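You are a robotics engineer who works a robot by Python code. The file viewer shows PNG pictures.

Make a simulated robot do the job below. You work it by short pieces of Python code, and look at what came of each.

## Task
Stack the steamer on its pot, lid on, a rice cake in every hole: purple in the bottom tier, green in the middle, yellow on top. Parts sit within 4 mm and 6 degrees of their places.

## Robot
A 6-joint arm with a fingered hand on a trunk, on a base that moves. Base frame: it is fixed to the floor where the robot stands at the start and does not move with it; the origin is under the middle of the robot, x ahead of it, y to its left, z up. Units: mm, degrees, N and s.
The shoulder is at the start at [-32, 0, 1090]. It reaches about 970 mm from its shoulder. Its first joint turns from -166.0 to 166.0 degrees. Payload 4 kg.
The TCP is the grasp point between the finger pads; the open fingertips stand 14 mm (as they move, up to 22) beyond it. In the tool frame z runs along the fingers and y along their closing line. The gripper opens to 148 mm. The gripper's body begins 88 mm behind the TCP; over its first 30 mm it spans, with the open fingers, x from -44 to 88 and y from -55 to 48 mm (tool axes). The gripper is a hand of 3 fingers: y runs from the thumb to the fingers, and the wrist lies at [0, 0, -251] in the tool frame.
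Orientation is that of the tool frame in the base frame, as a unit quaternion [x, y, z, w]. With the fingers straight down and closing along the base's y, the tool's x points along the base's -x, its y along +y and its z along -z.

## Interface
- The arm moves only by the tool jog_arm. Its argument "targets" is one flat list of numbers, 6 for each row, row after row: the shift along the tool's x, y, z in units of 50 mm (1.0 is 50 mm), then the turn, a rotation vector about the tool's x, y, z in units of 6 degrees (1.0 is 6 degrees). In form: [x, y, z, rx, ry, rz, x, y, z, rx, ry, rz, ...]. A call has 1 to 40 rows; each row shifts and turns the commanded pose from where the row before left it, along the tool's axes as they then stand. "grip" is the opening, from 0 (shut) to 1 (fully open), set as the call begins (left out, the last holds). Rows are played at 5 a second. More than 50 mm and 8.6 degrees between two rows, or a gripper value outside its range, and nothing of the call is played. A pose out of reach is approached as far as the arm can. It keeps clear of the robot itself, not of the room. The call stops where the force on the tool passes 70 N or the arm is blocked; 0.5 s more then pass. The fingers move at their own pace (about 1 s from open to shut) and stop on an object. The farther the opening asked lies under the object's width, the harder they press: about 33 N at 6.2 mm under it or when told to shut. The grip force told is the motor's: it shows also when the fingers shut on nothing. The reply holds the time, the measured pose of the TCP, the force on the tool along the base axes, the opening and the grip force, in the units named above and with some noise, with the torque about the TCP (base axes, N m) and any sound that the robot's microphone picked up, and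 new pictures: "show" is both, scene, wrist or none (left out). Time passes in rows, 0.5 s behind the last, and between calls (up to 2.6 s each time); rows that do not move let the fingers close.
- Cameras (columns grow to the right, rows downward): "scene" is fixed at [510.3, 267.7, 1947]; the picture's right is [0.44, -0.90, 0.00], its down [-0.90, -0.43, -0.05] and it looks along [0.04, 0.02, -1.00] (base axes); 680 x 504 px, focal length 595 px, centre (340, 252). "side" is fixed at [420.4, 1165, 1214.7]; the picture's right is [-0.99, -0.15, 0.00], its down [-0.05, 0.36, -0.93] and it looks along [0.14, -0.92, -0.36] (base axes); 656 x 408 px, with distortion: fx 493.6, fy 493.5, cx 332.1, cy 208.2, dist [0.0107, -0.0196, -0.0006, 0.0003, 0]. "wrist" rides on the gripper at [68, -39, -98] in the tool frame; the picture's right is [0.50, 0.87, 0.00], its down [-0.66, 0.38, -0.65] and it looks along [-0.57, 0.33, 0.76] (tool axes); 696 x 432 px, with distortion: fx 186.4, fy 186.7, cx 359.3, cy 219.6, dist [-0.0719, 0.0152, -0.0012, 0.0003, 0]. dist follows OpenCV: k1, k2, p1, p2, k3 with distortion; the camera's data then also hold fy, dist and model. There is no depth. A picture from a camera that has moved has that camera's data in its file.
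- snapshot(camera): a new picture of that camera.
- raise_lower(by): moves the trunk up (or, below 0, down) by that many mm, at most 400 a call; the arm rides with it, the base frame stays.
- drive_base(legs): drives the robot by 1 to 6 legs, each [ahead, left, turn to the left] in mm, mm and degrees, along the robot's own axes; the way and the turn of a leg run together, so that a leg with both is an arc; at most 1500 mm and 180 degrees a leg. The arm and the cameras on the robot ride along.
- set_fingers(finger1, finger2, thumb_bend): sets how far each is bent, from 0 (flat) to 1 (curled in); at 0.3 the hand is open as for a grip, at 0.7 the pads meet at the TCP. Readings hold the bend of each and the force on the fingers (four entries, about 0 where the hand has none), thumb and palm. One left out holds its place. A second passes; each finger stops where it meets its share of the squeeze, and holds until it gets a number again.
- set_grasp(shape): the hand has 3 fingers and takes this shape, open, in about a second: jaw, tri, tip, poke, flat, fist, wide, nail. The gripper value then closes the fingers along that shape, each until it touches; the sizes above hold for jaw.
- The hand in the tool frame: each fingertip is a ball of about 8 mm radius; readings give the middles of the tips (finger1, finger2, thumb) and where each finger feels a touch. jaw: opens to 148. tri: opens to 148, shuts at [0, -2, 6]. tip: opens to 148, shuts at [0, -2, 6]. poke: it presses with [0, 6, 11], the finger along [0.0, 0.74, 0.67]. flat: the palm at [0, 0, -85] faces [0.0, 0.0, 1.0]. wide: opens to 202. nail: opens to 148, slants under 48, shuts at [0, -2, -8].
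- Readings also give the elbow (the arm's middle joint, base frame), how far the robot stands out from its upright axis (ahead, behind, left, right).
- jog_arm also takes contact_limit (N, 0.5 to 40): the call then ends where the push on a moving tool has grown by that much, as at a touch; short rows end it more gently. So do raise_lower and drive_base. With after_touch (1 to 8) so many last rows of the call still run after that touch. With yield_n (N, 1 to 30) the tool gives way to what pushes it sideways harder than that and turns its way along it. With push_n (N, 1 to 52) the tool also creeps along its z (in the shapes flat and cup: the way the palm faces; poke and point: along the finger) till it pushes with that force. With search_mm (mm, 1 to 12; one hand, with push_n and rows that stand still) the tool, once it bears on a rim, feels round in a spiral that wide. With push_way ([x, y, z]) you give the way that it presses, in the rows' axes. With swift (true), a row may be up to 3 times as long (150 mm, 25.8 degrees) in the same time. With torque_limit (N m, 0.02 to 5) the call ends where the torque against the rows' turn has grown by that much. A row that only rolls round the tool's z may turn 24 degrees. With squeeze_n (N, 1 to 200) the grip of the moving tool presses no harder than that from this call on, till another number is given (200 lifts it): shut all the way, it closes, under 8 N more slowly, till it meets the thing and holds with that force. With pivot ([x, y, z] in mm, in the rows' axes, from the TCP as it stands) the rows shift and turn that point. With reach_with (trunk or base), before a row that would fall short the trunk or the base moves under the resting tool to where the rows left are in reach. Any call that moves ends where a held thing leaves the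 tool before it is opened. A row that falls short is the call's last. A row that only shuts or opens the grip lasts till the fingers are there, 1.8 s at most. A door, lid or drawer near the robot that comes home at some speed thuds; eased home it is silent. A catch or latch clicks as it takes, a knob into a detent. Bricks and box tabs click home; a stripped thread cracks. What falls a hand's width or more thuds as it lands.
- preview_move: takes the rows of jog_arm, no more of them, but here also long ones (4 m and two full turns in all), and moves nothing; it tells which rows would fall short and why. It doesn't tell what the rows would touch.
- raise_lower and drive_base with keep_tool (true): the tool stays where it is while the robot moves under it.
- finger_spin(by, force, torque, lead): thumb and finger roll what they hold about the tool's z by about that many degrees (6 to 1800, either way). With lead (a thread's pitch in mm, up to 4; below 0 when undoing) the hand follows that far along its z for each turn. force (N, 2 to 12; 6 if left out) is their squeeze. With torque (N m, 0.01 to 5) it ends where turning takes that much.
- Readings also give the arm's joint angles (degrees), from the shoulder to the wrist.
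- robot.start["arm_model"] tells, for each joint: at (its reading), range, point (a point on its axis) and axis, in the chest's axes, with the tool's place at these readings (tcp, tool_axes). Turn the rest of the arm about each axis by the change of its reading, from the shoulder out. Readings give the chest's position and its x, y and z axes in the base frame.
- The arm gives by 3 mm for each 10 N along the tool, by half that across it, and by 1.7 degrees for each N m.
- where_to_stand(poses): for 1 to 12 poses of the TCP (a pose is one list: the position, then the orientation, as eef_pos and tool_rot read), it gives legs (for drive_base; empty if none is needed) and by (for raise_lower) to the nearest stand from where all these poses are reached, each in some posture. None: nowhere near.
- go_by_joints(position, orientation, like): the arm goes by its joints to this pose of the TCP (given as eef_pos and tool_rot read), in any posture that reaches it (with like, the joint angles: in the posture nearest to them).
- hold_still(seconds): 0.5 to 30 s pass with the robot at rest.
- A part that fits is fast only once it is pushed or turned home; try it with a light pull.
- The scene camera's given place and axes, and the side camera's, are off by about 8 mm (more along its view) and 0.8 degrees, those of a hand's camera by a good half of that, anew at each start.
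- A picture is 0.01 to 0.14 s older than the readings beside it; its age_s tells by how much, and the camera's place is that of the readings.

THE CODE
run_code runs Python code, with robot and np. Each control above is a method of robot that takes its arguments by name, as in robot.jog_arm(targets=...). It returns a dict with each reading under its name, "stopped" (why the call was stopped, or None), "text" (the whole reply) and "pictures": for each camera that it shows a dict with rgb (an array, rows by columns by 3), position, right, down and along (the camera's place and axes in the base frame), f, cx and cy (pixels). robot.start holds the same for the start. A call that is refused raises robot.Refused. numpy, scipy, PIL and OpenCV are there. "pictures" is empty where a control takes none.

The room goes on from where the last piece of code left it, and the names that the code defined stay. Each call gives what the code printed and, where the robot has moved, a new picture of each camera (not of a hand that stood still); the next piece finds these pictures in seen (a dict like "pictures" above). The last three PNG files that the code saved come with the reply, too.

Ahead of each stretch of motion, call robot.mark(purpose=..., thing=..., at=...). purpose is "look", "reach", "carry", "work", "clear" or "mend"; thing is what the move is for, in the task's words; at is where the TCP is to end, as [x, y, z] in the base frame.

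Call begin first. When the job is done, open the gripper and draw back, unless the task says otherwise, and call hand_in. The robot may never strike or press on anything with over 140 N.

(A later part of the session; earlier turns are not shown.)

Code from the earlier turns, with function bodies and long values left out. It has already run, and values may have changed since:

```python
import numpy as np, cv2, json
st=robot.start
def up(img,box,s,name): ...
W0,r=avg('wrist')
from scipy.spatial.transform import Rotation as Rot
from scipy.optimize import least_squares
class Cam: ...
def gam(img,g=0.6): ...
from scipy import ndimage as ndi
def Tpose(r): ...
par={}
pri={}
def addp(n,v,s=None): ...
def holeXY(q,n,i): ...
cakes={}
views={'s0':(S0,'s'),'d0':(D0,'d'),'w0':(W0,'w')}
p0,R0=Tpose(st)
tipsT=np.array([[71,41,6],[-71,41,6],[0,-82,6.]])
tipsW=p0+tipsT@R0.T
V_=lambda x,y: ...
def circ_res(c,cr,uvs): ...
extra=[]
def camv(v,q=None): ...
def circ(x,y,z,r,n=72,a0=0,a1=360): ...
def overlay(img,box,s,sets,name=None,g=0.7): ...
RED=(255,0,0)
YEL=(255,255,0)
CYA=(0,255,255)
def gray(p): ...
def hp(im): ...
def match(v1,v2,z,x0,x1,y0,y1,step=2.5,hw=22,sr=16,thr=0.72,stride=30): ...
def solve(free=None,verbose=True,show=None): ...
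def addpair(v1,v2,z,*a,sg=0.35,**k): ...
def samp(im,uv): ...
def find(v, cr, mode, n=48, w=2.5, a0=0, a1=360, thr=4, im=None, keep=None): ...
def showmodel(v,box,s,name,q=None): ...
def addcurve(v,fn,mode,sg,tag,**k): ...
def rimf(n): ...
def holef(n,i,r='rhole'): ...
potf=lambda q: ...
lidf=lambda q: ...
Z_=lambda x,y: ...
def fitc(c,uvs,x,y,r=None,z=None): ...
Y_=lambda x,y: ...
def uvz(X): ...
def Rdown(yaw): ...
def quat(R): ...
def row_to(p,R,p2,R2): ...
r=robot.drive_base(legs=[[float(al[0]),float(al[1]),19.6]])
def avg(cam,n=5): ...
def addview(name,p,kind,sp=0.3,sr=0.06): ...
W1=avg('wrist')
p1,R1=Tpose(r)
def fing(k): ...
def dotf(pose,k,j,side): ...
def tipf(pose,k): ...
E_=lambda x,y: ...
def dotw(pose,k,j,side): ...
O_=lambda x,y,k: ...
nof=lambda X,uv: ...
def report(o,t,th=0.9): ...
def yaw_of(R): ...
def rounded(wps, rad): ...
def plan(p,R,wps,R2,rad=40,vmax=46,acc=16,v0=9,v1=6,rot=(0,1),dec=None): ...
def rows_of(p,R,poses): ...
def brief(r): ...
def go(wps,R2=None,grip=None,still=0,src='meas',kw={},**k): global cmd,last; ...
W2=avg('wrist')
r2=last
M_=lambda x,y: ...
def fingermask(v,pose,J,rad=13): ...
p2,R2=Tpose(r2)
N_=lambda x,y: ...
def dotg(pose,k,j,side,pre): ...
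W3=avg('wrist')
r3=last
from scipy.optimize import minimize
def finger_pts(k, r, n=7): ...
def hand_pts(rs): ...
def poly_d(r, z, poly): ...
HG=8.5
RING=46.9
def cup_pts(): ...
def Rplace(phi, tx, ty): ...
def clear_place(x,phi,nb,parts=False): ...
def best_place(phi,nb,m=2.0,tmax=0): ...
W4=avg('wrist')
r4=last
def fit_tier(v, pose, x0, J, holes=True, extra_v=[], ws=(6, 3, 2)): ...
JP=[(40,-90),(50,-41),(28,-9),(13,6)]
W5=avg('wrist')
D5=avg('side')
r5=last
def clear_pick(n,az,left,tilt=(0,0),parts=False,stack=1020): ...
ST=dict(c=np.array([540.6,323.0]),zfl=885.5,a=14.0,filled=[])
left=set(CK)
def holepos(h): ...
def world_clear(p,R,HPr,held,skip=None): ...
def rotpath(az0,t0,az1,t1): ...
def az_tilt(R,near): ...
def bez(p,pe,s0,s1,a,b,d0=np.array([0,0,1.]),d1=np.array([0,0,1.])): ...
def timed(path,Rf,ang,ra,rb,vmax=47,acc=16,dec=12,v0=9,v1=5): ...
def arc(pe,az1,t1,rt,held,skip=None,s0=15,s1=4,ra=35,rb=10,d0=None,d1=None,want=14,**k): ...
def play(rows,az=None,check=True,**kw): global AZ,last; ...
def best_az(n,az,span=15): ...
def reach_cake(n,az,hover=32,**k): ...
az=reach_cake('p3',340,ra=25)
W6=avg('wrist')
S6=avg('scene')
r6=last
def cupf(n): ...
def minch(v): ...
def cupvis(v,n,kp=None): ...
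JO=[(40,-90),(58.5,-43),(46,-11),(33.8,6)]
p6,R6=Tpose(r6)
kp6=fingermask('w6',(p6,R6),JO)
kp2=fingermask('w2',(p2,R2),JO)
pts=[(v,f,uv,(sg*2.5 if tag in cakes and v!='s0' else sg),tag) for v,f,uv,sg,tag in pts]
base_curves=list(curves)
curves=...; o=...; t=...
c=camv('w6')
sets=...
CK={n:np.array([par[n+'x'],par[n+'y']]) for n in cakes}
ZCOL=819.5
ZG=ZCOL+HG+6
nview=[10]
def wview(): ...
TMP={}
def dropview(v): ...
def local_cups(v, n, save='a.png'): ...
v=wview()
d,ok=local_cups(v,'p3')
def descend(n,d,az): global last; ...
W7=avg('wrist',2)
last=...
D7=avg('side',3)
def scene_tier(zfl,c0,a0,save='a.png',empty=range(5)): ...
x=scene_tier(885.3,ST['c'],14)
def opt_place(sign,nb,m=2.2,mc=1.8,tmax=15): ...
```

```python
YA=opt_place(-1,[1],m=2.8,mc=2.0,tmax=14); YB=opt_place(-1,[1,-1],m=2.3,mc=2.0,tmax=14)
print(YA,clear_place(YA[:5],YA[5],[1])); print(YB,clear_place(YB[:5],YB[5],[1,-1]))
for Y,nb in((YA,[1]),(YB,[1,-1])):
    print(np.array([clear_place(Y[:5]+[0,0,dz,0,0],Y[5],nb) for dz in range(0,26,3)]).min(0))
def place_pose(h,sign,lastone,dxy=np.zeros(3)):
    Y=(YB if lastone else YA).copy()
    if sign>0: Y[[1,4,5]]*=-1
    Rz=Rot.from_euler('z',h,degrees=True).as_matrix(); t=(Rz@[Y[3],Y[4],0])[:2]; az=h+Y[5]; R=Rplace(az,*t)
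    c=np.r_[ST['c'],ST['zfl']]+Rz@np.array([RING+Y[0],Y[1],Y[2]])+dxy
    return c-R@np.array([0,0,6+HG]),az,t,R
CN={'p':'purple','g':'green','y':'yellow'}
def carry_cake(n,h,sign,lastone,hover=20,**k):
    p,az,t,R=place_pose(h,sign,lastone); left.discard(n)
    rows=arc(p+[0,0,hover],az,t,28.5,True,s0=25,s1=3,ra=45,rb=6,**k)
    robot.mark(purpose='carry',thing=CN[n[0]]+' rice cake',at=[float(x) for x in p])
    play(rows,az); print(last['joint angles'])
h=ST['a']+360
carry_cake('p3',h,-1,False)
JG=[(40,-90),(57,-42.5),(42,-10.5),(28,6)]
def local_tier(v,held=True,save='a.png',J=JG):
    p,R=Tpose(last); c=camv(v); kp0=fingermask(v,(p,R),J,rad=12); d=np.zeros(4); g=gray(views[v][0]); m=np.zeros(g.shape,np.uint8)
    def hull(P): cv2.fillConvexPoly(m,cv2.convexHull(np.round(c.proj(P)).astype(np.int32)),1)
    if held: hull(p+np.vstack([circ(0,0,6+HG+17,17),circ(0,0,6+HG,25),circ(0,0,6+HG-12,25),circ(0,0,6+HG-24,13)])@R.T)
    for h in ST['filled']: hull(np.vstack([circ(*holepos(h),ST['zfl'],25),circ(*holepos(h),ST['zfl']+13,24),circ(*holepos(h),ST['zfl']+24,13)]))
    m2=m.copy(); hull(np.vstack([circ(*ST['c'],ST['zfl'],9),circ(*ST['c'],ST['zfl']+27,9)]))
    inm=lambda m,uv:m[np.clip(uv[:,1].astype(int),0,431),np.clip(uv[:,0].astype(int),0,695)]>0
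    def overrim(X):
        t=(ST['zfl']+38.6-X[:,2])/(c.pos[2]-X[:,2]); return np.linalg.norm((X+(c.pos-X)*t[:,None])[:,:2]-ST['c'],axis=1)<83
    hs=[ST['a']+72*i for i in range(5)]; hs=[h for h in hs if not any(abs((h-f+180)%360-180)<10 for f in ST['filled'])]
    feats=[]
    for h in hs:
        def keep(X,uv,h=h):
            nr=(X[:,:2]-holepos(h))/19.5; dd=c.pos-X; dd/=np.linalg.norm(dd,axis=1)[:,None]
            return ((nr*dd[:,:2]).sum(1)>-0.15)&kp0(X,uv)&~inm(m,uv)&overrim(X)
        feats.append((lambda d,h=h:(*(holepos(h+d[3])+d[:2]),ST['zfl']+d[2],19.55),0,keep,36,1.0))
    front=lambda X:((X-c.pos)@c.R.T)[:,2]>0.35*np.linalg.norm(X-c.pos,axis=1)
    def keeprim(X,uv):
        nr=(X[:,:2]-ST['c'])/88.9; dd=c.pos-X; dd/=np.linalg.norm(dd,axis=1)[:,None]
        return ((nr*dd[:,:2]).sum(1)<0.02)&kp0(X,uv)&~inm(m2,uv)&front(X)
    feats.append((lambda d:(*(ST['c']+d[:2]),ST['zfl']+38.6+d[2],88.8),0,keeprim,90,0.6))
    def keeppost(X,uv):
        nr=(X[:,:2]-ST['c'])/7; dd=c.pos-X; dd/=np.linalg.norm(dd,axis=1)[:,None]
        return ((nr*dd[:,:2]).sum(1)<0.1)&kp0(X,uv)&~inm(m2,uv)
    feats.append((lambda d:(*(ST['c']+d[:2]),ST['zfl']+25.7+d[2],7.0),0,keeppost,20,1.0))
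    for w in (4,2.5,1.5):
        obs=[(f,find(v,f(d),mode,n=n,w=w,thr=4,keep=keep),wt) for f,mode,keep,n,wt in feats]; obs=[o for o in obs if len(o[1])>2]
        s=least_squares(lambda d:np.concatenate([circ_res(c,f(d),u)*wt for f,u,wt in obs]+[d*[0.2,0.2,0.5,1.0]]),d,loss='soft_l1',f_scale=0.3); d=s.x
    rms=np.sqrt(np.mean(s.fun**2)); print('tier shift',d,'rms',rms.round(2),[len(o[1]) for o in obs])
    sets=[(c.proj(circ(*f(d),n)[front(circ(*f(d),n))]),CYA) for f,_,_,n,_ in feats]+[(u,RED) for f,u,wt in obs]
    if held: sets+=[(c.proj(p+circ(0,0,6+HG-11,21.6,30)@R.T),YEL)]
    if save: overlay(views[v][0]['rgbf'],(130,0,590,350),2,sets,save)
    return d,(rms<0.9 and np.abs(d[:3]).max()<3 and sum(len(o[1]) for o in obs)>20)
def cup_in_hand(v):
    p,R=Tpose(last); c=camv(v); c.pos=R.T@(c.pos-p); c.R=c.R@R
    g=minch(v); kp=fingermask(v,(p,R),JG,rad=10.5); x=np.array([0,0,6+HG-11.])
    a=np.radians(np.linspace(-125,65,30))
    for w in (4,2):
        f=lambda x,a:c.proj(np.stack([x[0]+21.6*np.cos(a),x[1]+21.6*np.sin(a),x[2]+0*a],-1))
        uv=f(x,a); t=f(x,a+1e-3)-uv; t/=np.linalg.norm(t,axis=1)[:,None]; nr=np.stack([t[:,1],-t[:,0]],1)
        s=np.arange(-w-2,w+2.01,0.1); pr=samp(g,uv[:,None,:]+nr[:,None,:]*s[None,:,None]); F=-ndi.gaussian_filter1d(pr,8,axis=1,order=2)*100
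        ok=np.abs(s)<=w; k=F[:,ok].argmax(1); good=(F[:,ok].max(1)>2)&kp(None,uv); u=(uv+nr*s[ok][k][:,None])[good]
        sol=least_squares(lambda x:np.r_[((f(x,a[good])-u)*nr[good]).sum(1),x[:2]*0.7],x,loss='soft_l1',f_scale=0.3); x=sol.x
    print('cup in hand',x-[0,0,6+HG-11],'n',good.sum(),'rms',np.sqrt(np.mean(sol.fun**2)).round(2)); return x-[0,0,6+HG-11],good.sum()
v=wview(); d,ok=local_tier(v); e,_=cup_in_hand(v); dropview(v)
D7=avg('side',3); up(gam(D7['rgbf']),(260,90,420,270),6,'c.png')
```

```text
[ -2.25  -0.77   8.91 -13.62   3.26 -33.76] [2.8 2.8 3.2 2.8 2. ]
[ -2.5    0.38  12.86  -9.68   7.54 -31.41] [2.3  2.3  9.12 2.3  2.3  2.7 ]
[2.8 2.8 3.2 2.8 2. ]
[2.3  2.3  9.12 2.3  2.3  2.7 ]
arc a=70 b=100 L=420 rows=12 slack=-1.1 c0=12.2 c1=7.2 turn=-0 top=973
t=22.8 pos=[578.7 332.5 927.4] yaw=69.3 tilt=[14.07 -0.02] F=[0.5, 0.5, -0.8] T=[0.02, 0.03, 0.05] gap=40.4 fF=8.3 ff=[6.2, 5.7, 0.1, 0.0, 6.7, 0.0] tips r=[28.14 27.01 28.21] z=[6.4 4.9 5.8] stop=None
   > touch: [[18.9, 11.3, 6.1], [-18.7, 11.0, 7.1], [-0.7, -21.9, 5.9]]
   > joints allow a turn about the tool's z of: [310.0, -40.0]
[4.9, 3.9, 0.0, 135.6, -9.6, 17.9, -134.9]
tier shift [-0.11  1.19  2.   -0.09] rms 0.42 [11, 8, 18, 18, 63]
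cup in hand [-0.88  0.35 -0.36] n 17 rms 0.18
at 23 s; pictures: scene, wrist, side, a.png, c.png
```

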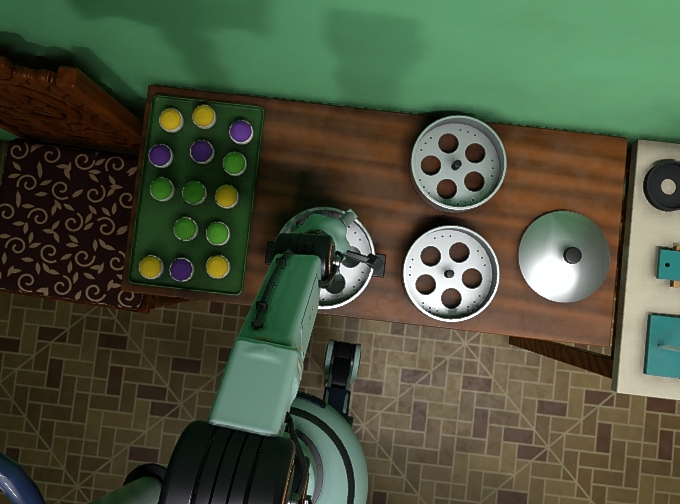

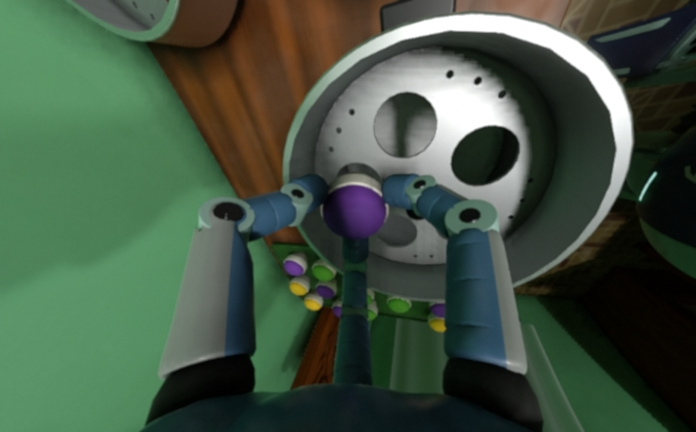

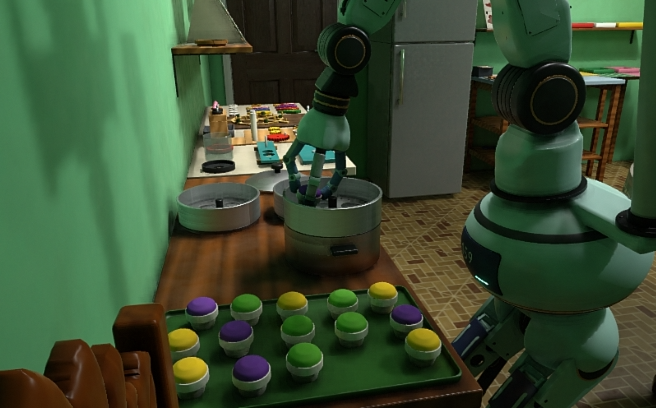

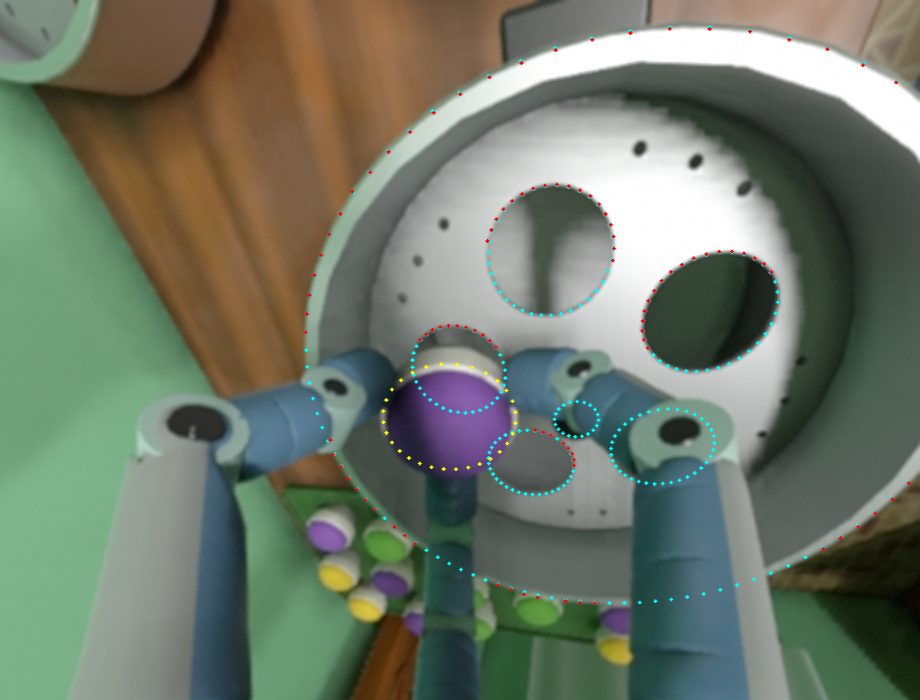

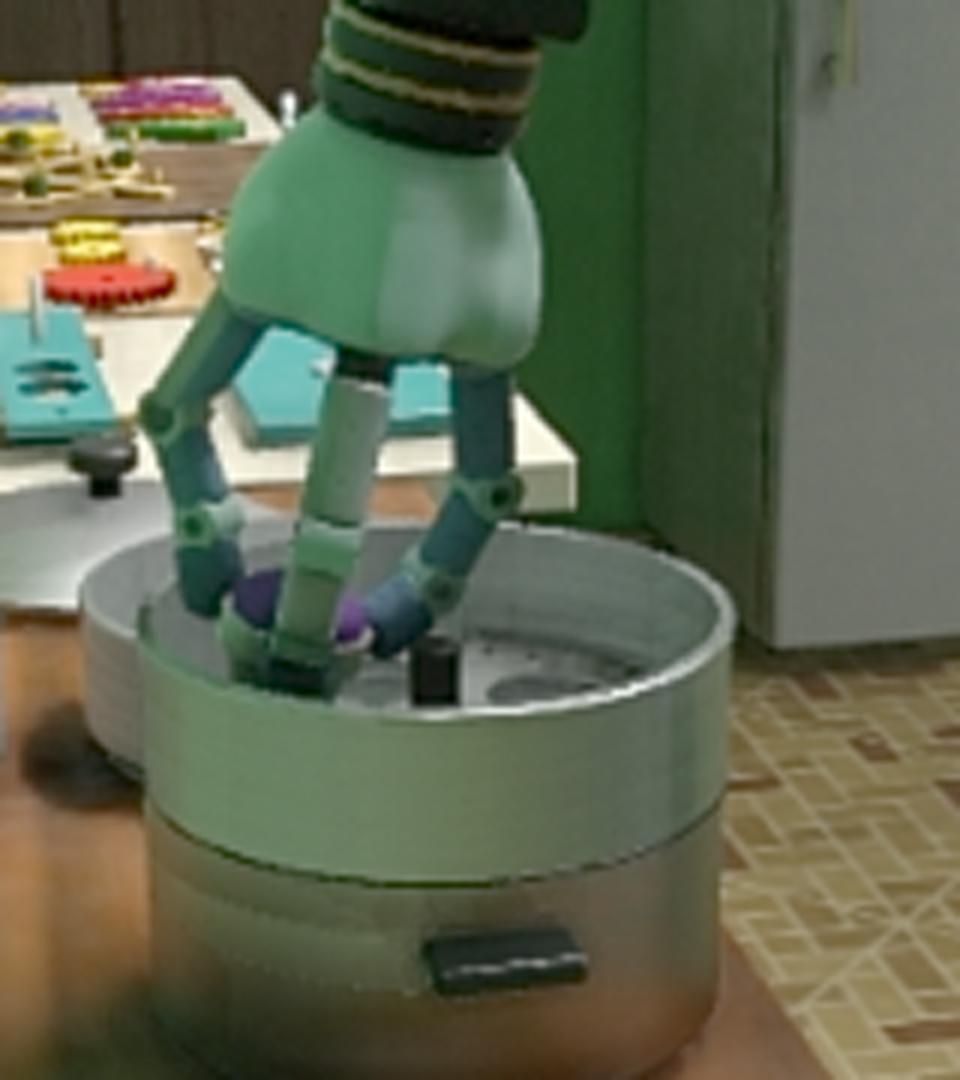

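```python
sv=(dict(ST),last)
ST.update(c=np.array([par['Ex'],par['Ey']]),zfl=par['zfl'],a=par['Ea']); last=r3; views['wt']=(W3,'w'); local_tier('wt',False,None,[(40,-90),(56,-42),(39,-9),(25,6)])
last=r2; views['wt']=(W2,'w'); local_tier('wt',False,None,JO)
ST.update(sv[0]); last=r5; views['wt']=(W5,'w'); local_tier('wt',False,None,JP); dropview('wt'); last=sv[1]
c=camv('d6'); u=find('d0',(540,324,924,87),'ridge',n=4); views['dt']=(avg('side',3),'d')
u=find('dt',(540.1,324,924,87.05),'ridge',n=60,w=2,thr=1.5,keep=lambda X,uv:(uv[:,1]>200)|(uv[:,0]>360)); print('side rim z',least_squares(lambda z:circ_res(c,(540.1,324,z[0],87.05),u),[924],loss='soft_l1',f_scale=0.3).x); dropview('dt')
def lower_in(h,sign,lastone,d):
    pe,az,t,R2=place_pose(h,sign,lastone,d); p,R=Tpose(last)
    poses=plan(p,R,[np.r_[pe[:2],p[2]-6],pe],R2,rad=3,vmax=5,acc=10,dec=5,v0=8,v1=5,rot=(0,0.4))
    play(rows_of(p,R,poses),az,check=False,contact_limit=2.5); err=Tpose(last)[0]-pe; print('err',err); return err
err=lower_in(h,-1,False,np.array([-0.1,0.8,1.0]))
v=wview(); d,ok=local_tier(v); e,_=cup_in_hand(v); dropview(v)
```

```text
tier shift [ 0.25 -0.26  0.89 -0.13] rms 0.33 [12, 8, 15, 17, 12, 52, 4]
tier shift [-0.65 -0.83  0.66 -0.09] rms 0.31 [14, 20, 20, 19, 19, 57, 12]
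tier shift [-0.27  0.79  1.71  0.  ] rms 0.33 [13, 17, 13, 38]
side rim z [925.11]
t=24.1 pos=[581.5 333.4 909.1] yaw=69.3 tilt=[14.07 -0.02] F=[-0.1, -0.4, -0.3] T=[0.01, -0.03, -0.01] gap=40.4 fF=7.4 ff=[6.2, 5.7, 0.0, 0.0, 6.6, 0.0] tips r=[28.14 27.01 28.21] z=[6.4 4.9 5.8] stop=None
   > touch: [[18.7, 11.5, 5.7], [-18.4, 11.1, 6.3], [0.1, -21.9, 5.9]]
   > joints allow a turn about the tool's z of: [300.0, -40.0]
err [ 1.28 -0.32 -0.18]
tier shift [-0.59  0.45  1.42 -0.16] rms 0.51 [4, 17, 17, 26]
cup in hand [-0.3   1.31 -0.42] n 17 rms 0.23
at 24 s; pictures: scene, wrist, side, a.png
```

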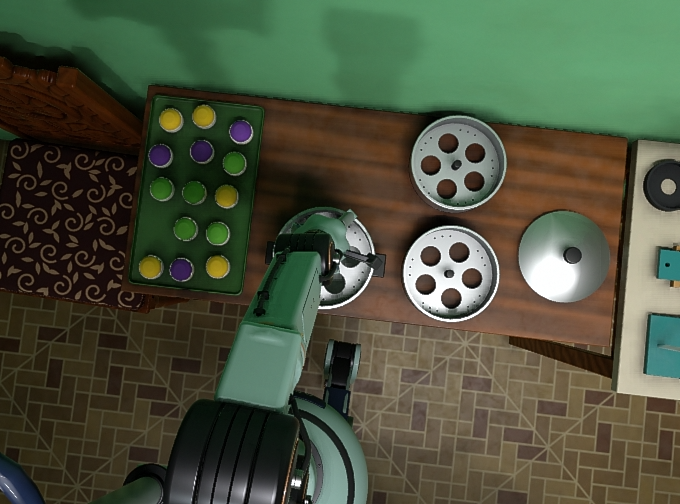

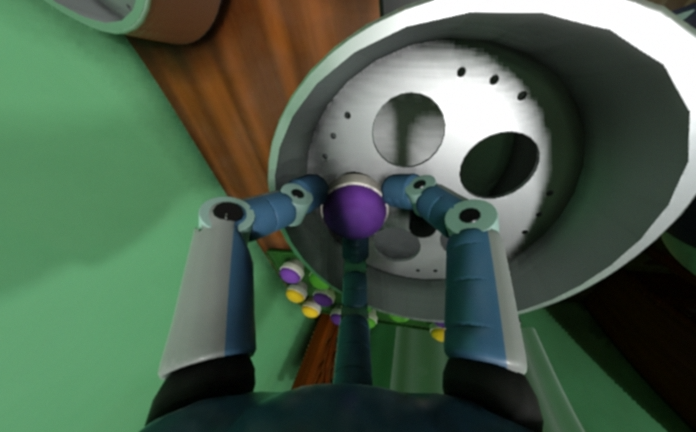

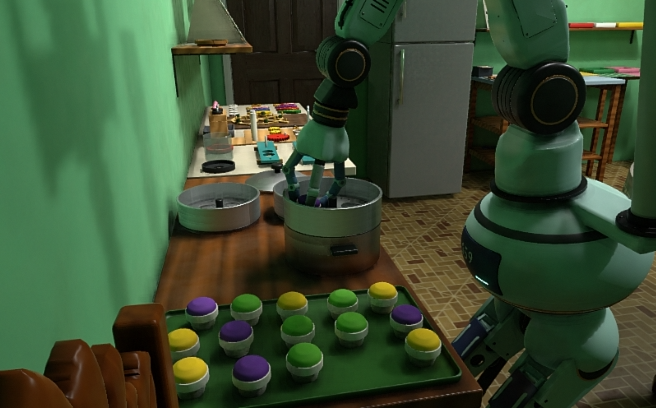

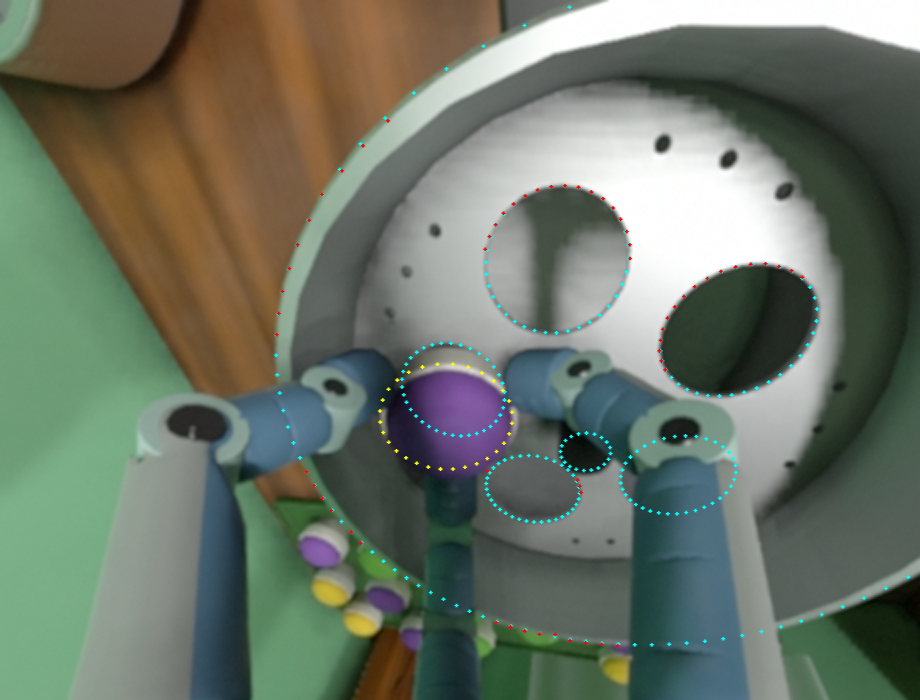

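```python
for W,r_ in [(W0,st),(W1,r),(W2,r2),(W3,r3),(W4,r4),(W5,r5),(W6,r6),(TMP[v][0],last)]:
    p,R=Tpose(r_); c=Cam(W); print(R.T@(c.pos-p), np.degrees(Rot.from_matrix((c.R@R)@(Cam(W0).R@R0).T).as_rotvec()), (r_['pictures']['wrist']['position']-c.pos) if 'wrist' in r_['pictures'] else '')
def release():
    global last
    robot.mark(purpose='clear',thing=CN[cur[0]]+' rice cake',at=[float(x) for x in Tpose(last)[0]])
    last=robot.jog_arm(targets=[0.0]*6,grip=49.5/148); brief(last)
cur='p3'; release(); ST['filled'].append(h%360)
def seat_check(v,h,save='b.png'):
    c=camv(v); kp=fingermask(v,Tpose(last),JO,rad=11); im=minch(v); x=np.r_[holepos(h),ST['zfl']+11]; x0=x.copy()
    def vis(X,uv):
        dd=c.pos-X; dd/=np.linalg.norm(dd,axis=1)[:,None]; return (((X-x)/21.6*dd).sum(1)>-0.15)&kp(X,uv)
    for w in (5,2):
        u=find(v,(*x,21.6),'ridge',n=48,w=w,thr=2,im=im,keep=vis)
        if len(u)<5: print('seat: ring not found'); return None
        s=least_squares(lambda y:np.r_[circ_res(c,(*y,21.6),u),(y-x0)*[0.25,0.25,0.1]],x,loss='soft_l1',f_scale=0.3); x=s.x
    print('seat',x-x0,len(u),np.sqrt(np.mean(s.fun**2)).round(2))
    if save: overlay(views[v][0]['rgbf'],(250,110,470,290),3,[(c.proj(circ(*x0,21.6,36)),RED)],save)
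    return x-x0
v=wview(); seat_check(v,h); dropview(v)
```

```text
[ 70.22 -41.24 -98.2 ] [0. 0. 0.] [0. 0. 0.]
[ 67.97 -39.29 -98.5 ] [-0.12  0.05  0.  ] 
[ 69.57 -39.89 -98.  ] [-0.05  0.06  0.02] 
[ 68.32 -40.04 -97.41] [ 0.07 -0.04 -0.08] 
[ 68.35 -37.64 -98.62] [ 0.03 -0.04 -0.01] 
[ 68.13 -38.2  -98.18] [ 0.02  0.13 -0.11] 
[ 67.71 -39.2  -97.55] [-0.14 -0.02 -0.02] 
[ 67.82 -38.71 -98.57] [-0.12 -0.1  -0.08] 
t=25.2 pos=[581.6 333.4 909.4] yaw=69.3 tilt=[14.13 -0.12] F=[1.0, -0.3, 0.4] T=[0.02, 0.01, -0.01] gap=49.7 fF=0.0 ff=[0.1, 0.0, 0.0, 0.0, 0.1, 0.0] tips r=[32.7  32.29 32.2 ] z=[5.8 5.3 5.3] stop=None
   > mean force: [0.03, -0.12, -0.36]
   > joints allow a turn about the tool's z of: [300.0, -40.0]
seat [-1.41 -0.15  1.66] 23 0.14
at 25 s; pictures: scene, wrist, side, b.png
```

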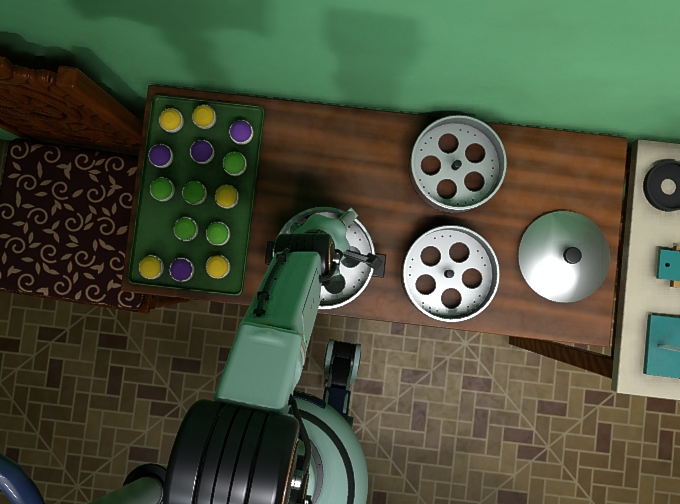

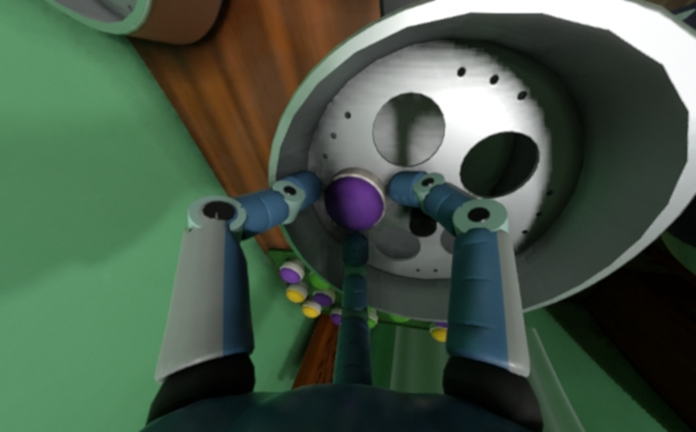

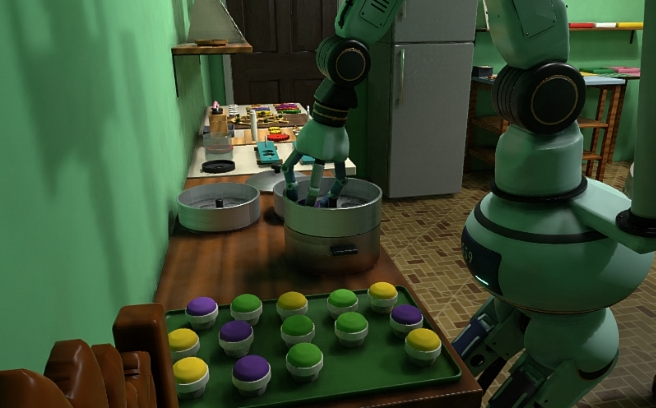

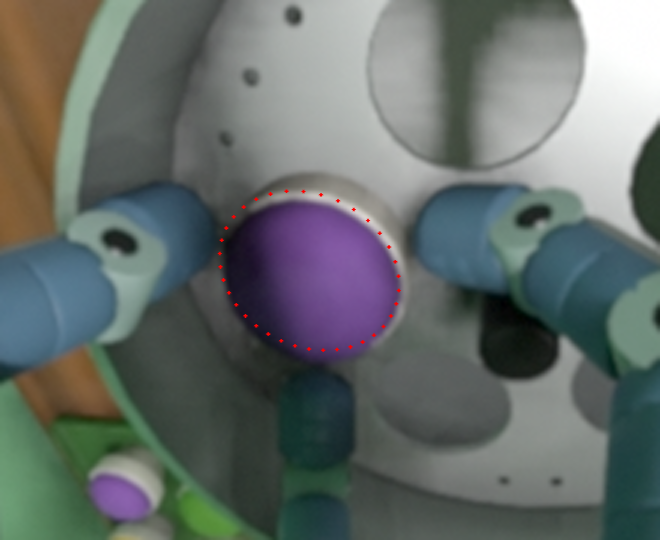

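```python
hist=[(W0,st),(W1,r),(W2,r2),(W3,r3),(W4,r4),(W5,r5),(W6,r6),(TMP[v][0],last)]
def Traw(r): return np.array(r['eef_pos'],float),Rot.from_quat(r['tool_rot']).as_matrix()
Rm=Rot.from_matrix([Cam(W).R@Traw(r_)[1] for W,r_ in hist]).mean().as_matrix(); print(np.round(Rm,4).tolist())
tm=np.array([68.1,-39.3,-98.1])
def campose(W):
    c=Cam(W); R=c.R.T@Rm; return c.pos-R@tm,R
def Tpose(r):
    if '_pose' not in r:
        assert r is last
        r['_pose']=campose(robot.snapshot(camera='wrist')['pictures']['wrist'])
    return r['_pose'][0].copy(),r['_pose'][1].copy()
for (W,r_),(pp,RR) in zip([hist[0],hist[1],hist[2]],[(p0,R0),(p1,R1),(p2,R2)]):
    a,b=campose(W); print(a-pp); pp[:]=a; RR[:]=b
tipsW[:]=p0+tipsT@R0.T
old=dict(par)
for k in list(views):
    if k not in('s0','d0','w0','w1','d1','w2','d2','s2','w3','w6'): views.pop(k)
o,t=solve(); report(o,t,1.1)
print({k:round(float(v),2) for k,v in par.items() if '_' in k})
print({n:np.round([par[n+'x']-CK[n][0],par[n+'y']-CK[n][1]],1).tolist() for n in cakes})
v=wview(); d,ok=local_tier(v,False,J=JO); seat_check(v,h,None); dropview(v)
```

```text
[[0.5007, 0.8656, 0.0], [-0.6552, 0.379, -0.6535], [-0.5657, 0.3272, 0.7569]]
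[-2.09 -1.91  0.13]
[ 0.08 -0.14  0.27]
[-1.11 -1.17 -0.14]
cost 216.4 1795
s0=-2.38±1.08 s1=2.15±1.14 s2=-18.7±2.1 s3=-0.76±0.06 s4=0.32±0.06 s5=-0.01±0.05 sf=0.15±0.15 d0=2.75±0.69 d1=-0.38±0.98 d2=14.8±2.1 d3=-0.46±0.05 d4=-0.07±0.05 d5=-0.49±0.04 df=-0.33±0.25 w0=2.76±0.27 w1=-3.6±0.6 w2=4.8±0.7 w3=0.05±0.07 w4=-0.13±0.07 w5=0.36±0.06 wf=0.10±0.10 Ax=731.5±0.3 Ay=422.6±0.5 Bx=812.7±0.4 By=175.7±0.5 Cx=618.0±0.3 Cy=99.8±0.4 Px=539.9±0.3 Py=321.7±0.4 Lx=747.5±0.5 Ly=-90.4±0.6 zrim=858.2±0.8 zfl=819.6±0.8 zpost=845.7±1.1 rrim=87.2±0.2 rring=47.0±0.1 rhole=19.6±0.1 zpot=874.1±0.8 rpot=86.5±0.1 zknob=853.4±1.4 zlid=810.2±1.1 rlid=88.9±0.2 zcake=831.5±1.5 dzcake=3.7±1.4 Aa=21.5±0.2 Ba=41.2±0.2 Ca=-2.71±0.20 Adr=-0.02±0.15 Adz=-0.14±0.19 Bdr=0.11±0.15 Bdz=-0.06±0.18 Cdr=0.06±0.15 Cdz=0.21±0.21 rholew=18.2±0.1 rknob=16.6±0.3 j2r=67.1±0.3 j2z=-46.9±0.8 j3r=78.9±0.3 j3z=-14.9±0.8 jw=9.8±0.5 tipdz=-1.45±0.71 jw2=10.3±0.5 jw3=9.2±0.5 Ex=755.4±0.3 Ey=359.1±0.4 Ea=21.8±0.1 Edr=-0.04±0.10 Edz=0.00±0.10 k2r=58.6±0.3 k2z=-43.2±0.8 k3r=49.1±0.4 k3z=-10.4±0.9 rholen=19.6±0.1 zct=830.7±0.8 rct=21.6±0.1
('d1', 'tip', 0.5) 2 1.01 [-1.42 -0.09]
('s0', 'tip', 0.7) 2 1.01 [ 1.4  -0.27]
('s0', 'tip', 0.7) 2 1.39 [0.96 1.72]
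('w0', 'wdot', 1.0) 2 1.12 [-1.22  1.01]
('d2', 'postE', 0.5) 2 1.25 [-0.1  -1.76]
('s2', 'rimE', 0.6) 13 0.84 
('w3', 'holeE', 0.8) 16 1.1 
('w3', 'holeE', 0.8) 13 1.02 
{'w1_x': 0.16, 'w1_y': -0.25, 'w1_z': 0.27, 'w1_a': -0.03, 'w1_b': 0.12, 'w1_c': 0.01, 'w0_x': 0.18, 'w0_y': -0.18, 'w0_z': -0.0, 'w0_a': -0.04, 'w0_b': -0.05, 'w0_c': -0.03, 'w2_x': 0.44, 'w2_y': 0.99, 'w2_z': -0.18, 'w2_a': 0.08, 'w2_b': 0.01, 'w2_c': 0.05, 'w3_x': -0.32, 'w3_y': -0.04, 'w3_z': -0.0, 'w3_a': 0.03, 'w3_b': -0.0, 'w3_c': -0.01, 'w4_x': -0.0, 'w4_y': 0.0, 'w4_z': 0.0, 'w4_a': -0.0, 'w4_b': -0.0, 'w4_c': 0.0, 'w6_x': -0.3, 'w6_y': -0.6, 'w6_z': -0.07, 'w6_a': -0.03, 'w6_b': -0.04, 'w6_c': -0.01}
{'p0': [0.1, -1.9], 'p1': [0.4, -1.8], 'p2': [0.7, -1.5], 'p3': [0.4, -1.2], 'p4': [0.1, -1.1], 'g0': [0.1, -1.7], 'g1': [0.5, -1.4], 'g2': [0.3, -1.5], 'g3': [0.2, -1.3], 'g4': [-0.0, -1.3], 'y0': [0.5, -2.0], 'y1': [0.6, -1.8], 'y2': [-0.1, -1.4], 'y3': [-0.2, -1.2], 'y4': [0.3, -1.0]}
tier shift [ 0.11 -1.44  1.92 -0.19] rms 0.35 [5, 17, 18, 39]
seat [-0.7  -1.81  1.15] 21 0.12
at 25 s; pictures: a.png
```

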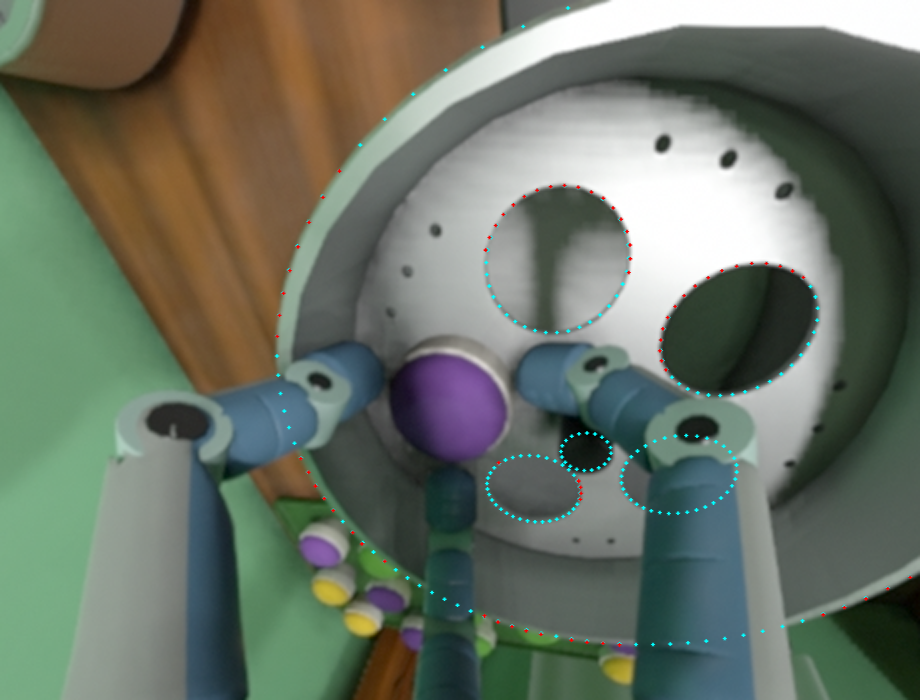

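```python
print(list(TMP))
# hand-fixed features go into views without pose noise
views['h0']=(W0,'w'); views['h2']=(W2,'w')
pts=[(('h0' if v=='w0' else 'h2'),f,uv,sg,tag) if tag=='wdot' else (v,f,uv,sg,tag) for v,f,uv,sg,tag in pts]
pts=[p for p in pts if not(p[0]=='w0' and p[4]=='tip')]
# side-view finger features: pose halfway between the two readings
def half(W,r_):
    a,b=campose(W); return (a+Traw(r_)[0])/2-a
def shifted(f,s): return lambda q:np.asarray(f(q))+s
sh={'d0':half(W0,st),'s0':half(W0,st),'d1':half(W1,r),'d2':half(W2,r2)}
pts=[(v,shifted(f,sh[v]),uv,sg*1.6,tag) if tag in('dot','tip') and v in sh else (v,f,uv,sg,tag) for v,f,uv,sg,tag in pts]
for k in list(pri):
    if k[-2:] in('_x','_y'): pri[k]=(0,0.8)
    if k[-2:]=='_z': pri[k]=(0,0.4)
# the held cup: centred between the tips, its rim at the height it had on the tray
Wh=TMP['w12'][0]; views['hc']=(Wh,'w'); ph,Rh=campose(Wh); c=camv('hc',old); a=np.radians(np.linspace(-125,65,30)); kp=fingermask('hc',(ph,Rh),JG,rad=10.5)
f=lambda a:c.proj(ph+np.stack([21.6*np.cos(a),21.6*np.sin(a),3.5+0*a],-1)@Rh.T)
uv=f(a); t_=f(a+1e-3)-uv; t_/=np.linalg.norm(t_,axis=1)[:,None]; nr=np.stack([t_[:,1],-t_[:,0]],1); s=np.arange(-5,5.01,0.1)
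F=-ndi.gaussian_filter1d(samp(minch('hc'),uv[:,None,:]+nr[:,None,:]*s[None,:,None]),8,axis=1,order=2)*100; ok=np.abs(s)<=3; good=(F[:,ok].max(1)>2)&kp(None,uv); uh=(uv+nr*s[ok][F[:,ok].argmax(1)][:,None])[good]
addp('hx',0,0.35);addp('hy',-0.1,0.35);addp('hz',0,0.7)
def heldres(q):
    c=camv('hc',q); c.pos=Rh.T@(c.pos-ph); c.R=c.R@Rh; return circ_res(c,(q['hx'],q['hy'],834.2-q['zct']+q['hz'],q['rct']),uh)
extra.append((heldres,0.5,'held'))
# tier 1 on the pot
addp('Fx',540);addp('Fy',323.5);addp('Fa',12.5);addp('zF',886,3);addp('rout',88.9,1);addp('hrim',38.6,1)
def tier_curves(v,pose,J,held,filled,n='F',zn='zF'):
    p,R=pose; c=camv(v); kp0=fingermask(v,pose,J,rad=12); m=np.zeros((432,696),np.uint8); C=np.array([par[n+'x'],par[n+'y']]); z=par[zn]
    def hull(P): cv2.fillConvexPoly(m,cv2.convexHull(np.round(c.proj(P)).astype(np.int32)),1)
    if held: hull(p+np.vstack([circ(0,0,6+HG+17,17),circ(0,0,6+HG,25),circ(0,0,6+HG-12,25),circ(0,0,6+HG-24,13)])@R.T)
    for i in filled: hull(np.vstack([circ(*holeXY(par,n,i),z,25),circ(*holeXY(par,n,i),z+13,24),circ(*holeXY(par,n,i),z+24,13)]))
    hull(np.vstack([circ(*C,z,9),circ(*C,z+27,9)])); inm=lambda uv:m[np.clip(uv[:,1].astype(int),0,431),np.clip(uv[:,0].astype(int),0,695)]>0
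    def facing(X,C,r):
        dd=c.pos-X; dd/=np.linalg.norm(dd,axis=1)[:,None]; return ((X[:,:2]-C)/r*dd[:,:2]).sum(1)
    for i in range(5):
        if i not in filled: addcurve(v,lambda q,i=i:(*holeXY(q,n,i),q[zn],q['rholen']),0,0.6,'hole'+n,n=24,w=3,thr=4,keep=lambda X,uv:(facing(X,holeXY(par,n,i),19.5)>-0.15)&kp0(X,uv)&~inm(uv))
    addcurve(v,lambda q:(q[n+'x'],q[n+'y'],q[zn]+q['hrim'],q['rout']),0,1.0,'rout'+n,n=60,w=3.5,thr=4,keep=lambda X,uv:(facing(X,C,89)<0.02)&kp0(X,uv)&~inm(uv)&(((X-c.pos)@c.R.T)[:,2]>0.35*np.linalg.norm(X-c.pos,axis=1)))
curves=[c_ for c_ in curves if not(c_[4]=='holeE' and c_[0] in('w2','w3'))]
par.update({k:old[k] for k in old if k in par}); base_curves=list(curves)
addview('w5',W5,'w',0.8); addview('w12',Wh,'w',0.8); addview('w13',TMP['w13'][0],'w',0.8); views['s6']=(S6,'s'); views['d6']=(D5,'d')
for k in('w5','w12','w13'): pri[k+'_z']=(0,0.4)
extra.append((lambda q:[q['zfl']+q['hrim']-q['zrim']],0.4,'hrim'))
for it in range(2):
    curves=list(base_curves)
    tier_curves('w2',campose(W2),JO,False,[],'E','zfl'); tier_curves('w3',campose(W3),[(40,-90),(56,-42),(39,-9),(25,6)],False,[],'E','zfl')
    tier_curves('w5',campose(W5),JP,False,[]); tier_curves('w12',campose(Wh),JG,True,[]); tier_curves('w13',campose(TMP['w13'][0]),JG,True,[])
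    Frim=lambda q:(q['Fx'],q['Fy'],q['zF']+q['zrim']-q['zfl'],q['rrim'])
    addcurve('s6',Frim,'ridge',0.6,'rimF',thr=1.5,w=1.5,n=40); addcurve('d6',Frim,'ridge',0.6,'rimF',thr=1.5,w=1.5,n=40,keep=lambda X,uv:uv[:,1]>198)
    for i in range(5): addcurve('s6',lambda q,i=i:(*holeXY(q,'F',i),q['zF'],q['rhole']),+1,0.5,'holeF',n=12,w=1.5,thr=8)
    o,t=solve(verbose=it==1)
report(o,t,1.2)
print({k:round(float(v),2) for k,v in par.items() if k[-2:] in('_x','_y','_z')})
print({n:np.round([par[n+'x']-CK[n][0],par[n+'y']-CK[n][1]],1).tolist() for n in cakes})
for k in('w0','w1','w2','w3','w5','w6'):
    W,r_=dict(w0=hist[0],w1=hist[1],w2=hist[2],w3=hist[3],w5=hist[5],w6=hist[6])[k]; print(k,'reading-cam',Traw(r_)[0]-campose(W)[0])
```

```text
['w11', 'w12', 'w13', 'w14', 'w15']
cost 270.0 2173
s0=-3.4±1.1 s1=2.72±1.19 s2=-18.2±2.5 s3=-0.85±0.06 s4=0.33±0.06 s5=0.10±0.07 sf=0.14±0.16 d0=4.5±1.0 d1=-0.38±1.01 d2=13.2±2.2 d3=-0.44±0.05 d4=0.08±0.06 d5=-0.50±0.04 df=-0.25±0.26 w0=2.68±0.22 w1=-3.1±0.6 w2=5.5±0.7 w3=0.18±0.07 w4=-0.21±0.06 w5=0.44±0.06 wf=0.14±0.09 Ax=731.7±0.3 Ay=424.4±0.5 Bx=813.4±0.4 By=177.7±0.6 Cx=618.8±0.4 Cy=101.6±0.5 Px=540.4±0.3 Py=323.0±0.5 Lx=748.7±0.7 Ly=-88.3±0.8 zrim=858.6±0.8 zfl=820.2±0.8 zpost=846.0±1.1 rrim=87.0±0.1 rring=47.0±0.1 rhole=19.6±0.1 zpot=874.3±0.8 rpot=86.4±0.1 zknob=853.6±1.4 zlid=810.5±1.1 rlid=88.8±0.2 zcake=832.9±1.5 dzcake=2.45±1.29 Aa=21.6±0.2 Ba=41.3±0.2 Ca=-2.62±0.20 Adr=0.11±0.14 Adz=-0.10±0.18 Bdr=0.22±0.16 Bdz=-0.07±0.18 Cdr=0.17±0.15 Cdz=0.13±0.19 rholew=18.2±0.1 rknob=16.6±0.3 j2r=66.6±0.3 j2z=-47.0±0.8 j3r=78.5±0.3 j3z=-14.9±0.8 jw=9.0±0.5 tipdz=-1.48±0.69 jw2=9.7±0.5 jw3=8.4±0.5 Ex=756.1±0.4 Ey=360.5±0.6 Ea=21.8±0.1 Edr=-0.04±0.10 Edz=0.00±0.10 k2r=58.7±0.4 k2z=-42.8±0.9 k3r=48.9±0.4 k3z=-9.9±1.0 rholen=19.8±0.1 zct=830.8±0.8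 rct=21.7±0.1 hx=0.19±0.29 hy=-0.08±0.24 hz=0.30±0.53 Fx=539.6±0.3 Fy=323.6±0.4 Fa=12.4±0.1 zF=886.9±0.8 rout=89.0±0.2 hrim=38.8±0.2
('s0', 'tip', 1.1199999999999999) 2 1.47 [1.33 1.6 ]
('h0', 'wdot', 1.0) 2 1.51 [-2.09  0.44]
('h0', 'wdot', 1.0) 2 1.22 [-1.52 -0.81]
('h2', 'wdot', 1.0) 2 1.47 [1.8  1.04]
('d2', 'postE', 0.5) 2 1.27 [-0.19 -1.78]
('s2', 'rimE', 0.6) 13 0.85 
{'w1_x': -0.05, 'w1_y': -0.55, 'w1_z': 0.64, 'w0_x': 0.04, 'w0_y': 0.45, 'w0_z': -0.12, 'w2_x': 0.39, 'w2_y': 1.35, 'w2_z': 0.0, 'w3_x': -0.25, 'w3_y': 0.61, 'w3_z': -0.42, 'w4_x': -0.0, 'w4_y': -0.0, 'w4_z': 0.0, 'w6_x': -0.3, 'w6_y': -1.01, 'w6_z': 0.01, 'w5_x': -0.08, 'w5_y': -0.75, 'w5_z': 0.02, 'w12_x': -0.66, 'w12_y': -0.93, 'w12_z': -0.37, 'w13_x': 0.02, 'w13_y': -0.24, 'w13_z': 0.1}
{'p0': [0.1, -0.6], 'p1': [0.2, -0.7], 'p2': [0.4, -0.5], 'p3': [0.2, -0.4], 'p4': [0.1, -0.4], 'g0': [0.1, -0.5], 'g1': [0.3, -0.4], 'g2': [0.2, -0.5], 'g3': [0.1, -0.4], 'g4': [0.1, -0.3], 'y0': [0.2, -0.6], 'y1': [0.3, -0.6], 'y2': [0.0, -0.3], 'y3': [-0.0, -0.3], 'y4': [0.2, -0.3]}
w0 reading-cam [ 2.09  1.91 -0.13]
w1 reading-cam [-0.08  0.14 -0.27]
w2 reading-cam [1.11 1.17 0.14]
w3 reading-cam [-0.08  0.58  0.55]
w5 reading-cam [ 0.03 -0.93 -0.15]
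w6 reading-cam [-0.01 -0.2   0.71]
at 25 s; pictures: none, as the robot has not moved
```

```python
Tpose=Traw
def setpose(W,pose):
    p,R=pose; W['position']=p+R@tm; M=Rm@R.T; W['right'],W['down'],W['along']=M; return W
def pose_of(p,q): return np.array(p,float),Rot.from_quat(q).as_matrix()
for W,r_ in hist[:7]: setpose(W,Traw(r_))
Rpl=Traw(last)[1]
setpose(Wh,(np.array([578.7,332.5,927.4]),Rpl)); setpose(TMP['w13'][0],(np.array([581.5,333.4,909.1]),Rpl))
for (W,r_),(pp,RR) in zip(hist[:3],[(p0,R0),(p1,R1),(p2,R2)]): pp[:],RR[:]=Traw(r_)
ph[:],Rh[:]=campose(Wh)
for s in sh.values(): s[:]=0
for k in list(pri):
    if k[-2:] in('_x','_y','_z'): pri[k]=(0,0.3)
o,t=solve(); report(o,t,1.2)
print({k:round(float(v),2) for k,v in par.items() if k[-2:] in('_x','_y','_z')})
print({n:np.round([par[n+'x']-CK[n][0],par[n+'y']-CK[n][1]],1).tolist() for n in cakes})
def wview():
    nview[0]+=1; v=f'w{nview[0]}'; TMP[v]=(setpose(avg('wrist',2),Tpose(last)),'w'); views[v]=TMP[v]; return v
CK={n:np.array([par[n+'x'],par[n+'y']]) for n in cakes}; ZCOL=par['zct']-11; ZG=ZCOL+HG+6
ST.update(c=np.array([par['Fx'],par['Fy']]),a=par['Fa'],zfl=par['zF']-0.3)
v=wview(); d,ok=local_tier(v,False,None,J=JO); seat_check(v,h,None); dropview(v)
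```

```text
cost 281.9 2173
s0=-2.91±1.04 s1=1.26±1.09 s2=-14.5±2.2 s3=-0.81±0.06 s4=0.37±0.06 s5=0.15±0.05 sf=-0.06±0.15 d0=5.0±0.8 d1=-0.30±0.96 d2=12.9±2.0 d3=-0.44±0.05 d4=0.15±0.05 d5=-0.50±0.04 df=-0.12±0.24 w0=2.59±0.20 w1=-2.92±0.50 w2=5.8±0.6 w3=0.14±0.07 w4=-0.25±0.06 w5=0.49±0.05 wf=0.06±0.09 Ax=731.8±0.3 Ay=424.8±0.4 Bx=813.5±0.4 By=178.7±0.5 Cx=619.4±0.3 Cy=102.5±0.4 Px=540.9±0.3 Py=323.5±0.3 Lx=749.1±0.6 Ly=-86.8±0.6 zrim=858.8±0.8 zfl=820.4±0.8 zpost=846.3±1.1 rrim=86.8±0.1 rring=47.0±0.1 rhole=19.6±0.1 zpot=874.5±0.8 rpot=86.3±0.1 zknob=854.1±1.3 zlid=811.0±1.0 rlid=88.6±0.2 zcake=832.1±1.4 dzcake=3.6±1.3 Aa=21.7±0.2 Ba=41.3±0.2 Ca=-2.55±0.20 Adr=0.13±0.14 Adz=-0.13±0.18 Bdr=0.21±0.16 Bdz=-0.07±0.18 Cdr=0.16±0.15 Cdz=0.14±0.19 rholew=18.1±0.1 rknob=16.5±0.3 j2r=66.4±0.3 j2z=-46.8±0.8 j3r=78.3±0.3 j3z=-14.8±0.8 jw=8.8±0.4 tipdz=-1.43±0.67 jw2=9.5±0.5 jw3=8.2±0.5 Ex=756.6±0.3 Ey=360.8±0.4 Ea=21.9±0.1 Edr=-0.06±0.11 Edz=-0.00±0.10 k2r=58.6±0.3 k2z=-42.7±0.8 k3r=48.8±0.4 k3z=-9.8±0.9 rholen=19.8±0.1 zct=831.1±0.8 rct=21.6±0.1 hx=0.20±0.28 hy=-0.08±0.23 hz=0.44±0.52 Fx=540.2±0.2 Fy=323.9±0.3 Fa=12.5±0.1 zF=886.8±0.8 rout=88.8±0.2 hrim=38.7±0.2
('s0', 'tip', 1.1199999999999999) 2 1.51 [1.32 1.68]
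('h0', 'wdot', 1.0) 2 1.45 [-2.02  0.31]
('h2', 'wdot', 1.0) 2 1.46 [1.84 0.95]
('d2', 'postE', 0.5) 2 1.33 [-0.24 -1.87]
('s2', 'rimE', 0.6) 13 0.89 
{'w1_x': 0.07, 'w1_y': -0.19, 'w1_z': 0.44, 'w0_x': -0.16, 'w0_y': -0.17, 'w0_z': -0.14, 'w2_x': -0.21, 'w2_y': 0.17, 'w2_z': 0.19, 'w3_x': 0.13, 'w3_y': 0.18, 'w3_z': -0.67, 'w4_x': 0.0, 'w4_y': 0.0, 'w4_z': 0.0, 'w6_x': -0.0, 'w6_y': -0.55, 'w6_z': -0.15, 'w5_x': 0.12, 'w5_y': 0.24, 'w5_z': -0.11, 'w12_x': 0.1, 'w12_y': -0.16, 'w12_z': -0.12, 'w13_x': -0.19, 'w13_y': 0.18, 'w13_z': 0.28}
{'p0': [0.2, -0.1], 'p1': [0.4, -0.2], 'p2': [0.5, -0.1], 'p3': [0.5, -0.0], 'p4': [0.5, 0.1], 'g0': [0.2, -0.1], 'g1': [0.4, -0.0], 'g2': [0.4, -0.1], 'g3': [0.4, -0.0], 'g4': [0.4, 0.1], 'y0': [0.3, -0.2], 'y1': [0.4, -0.2], 'y2': [0.3, 0.0], 'y3': [0.4, 0.1], 'y4': [0.5, 0.1]}
tier shift [ 0.54 -0.52  0.14 -0.09] rms 0.38 [5, 3, 17, 18, 39, 3]
seat [-0.43 -1.   -0.07] 23 0.13
at 25 s; pictures: none, as the robot has not moved
```

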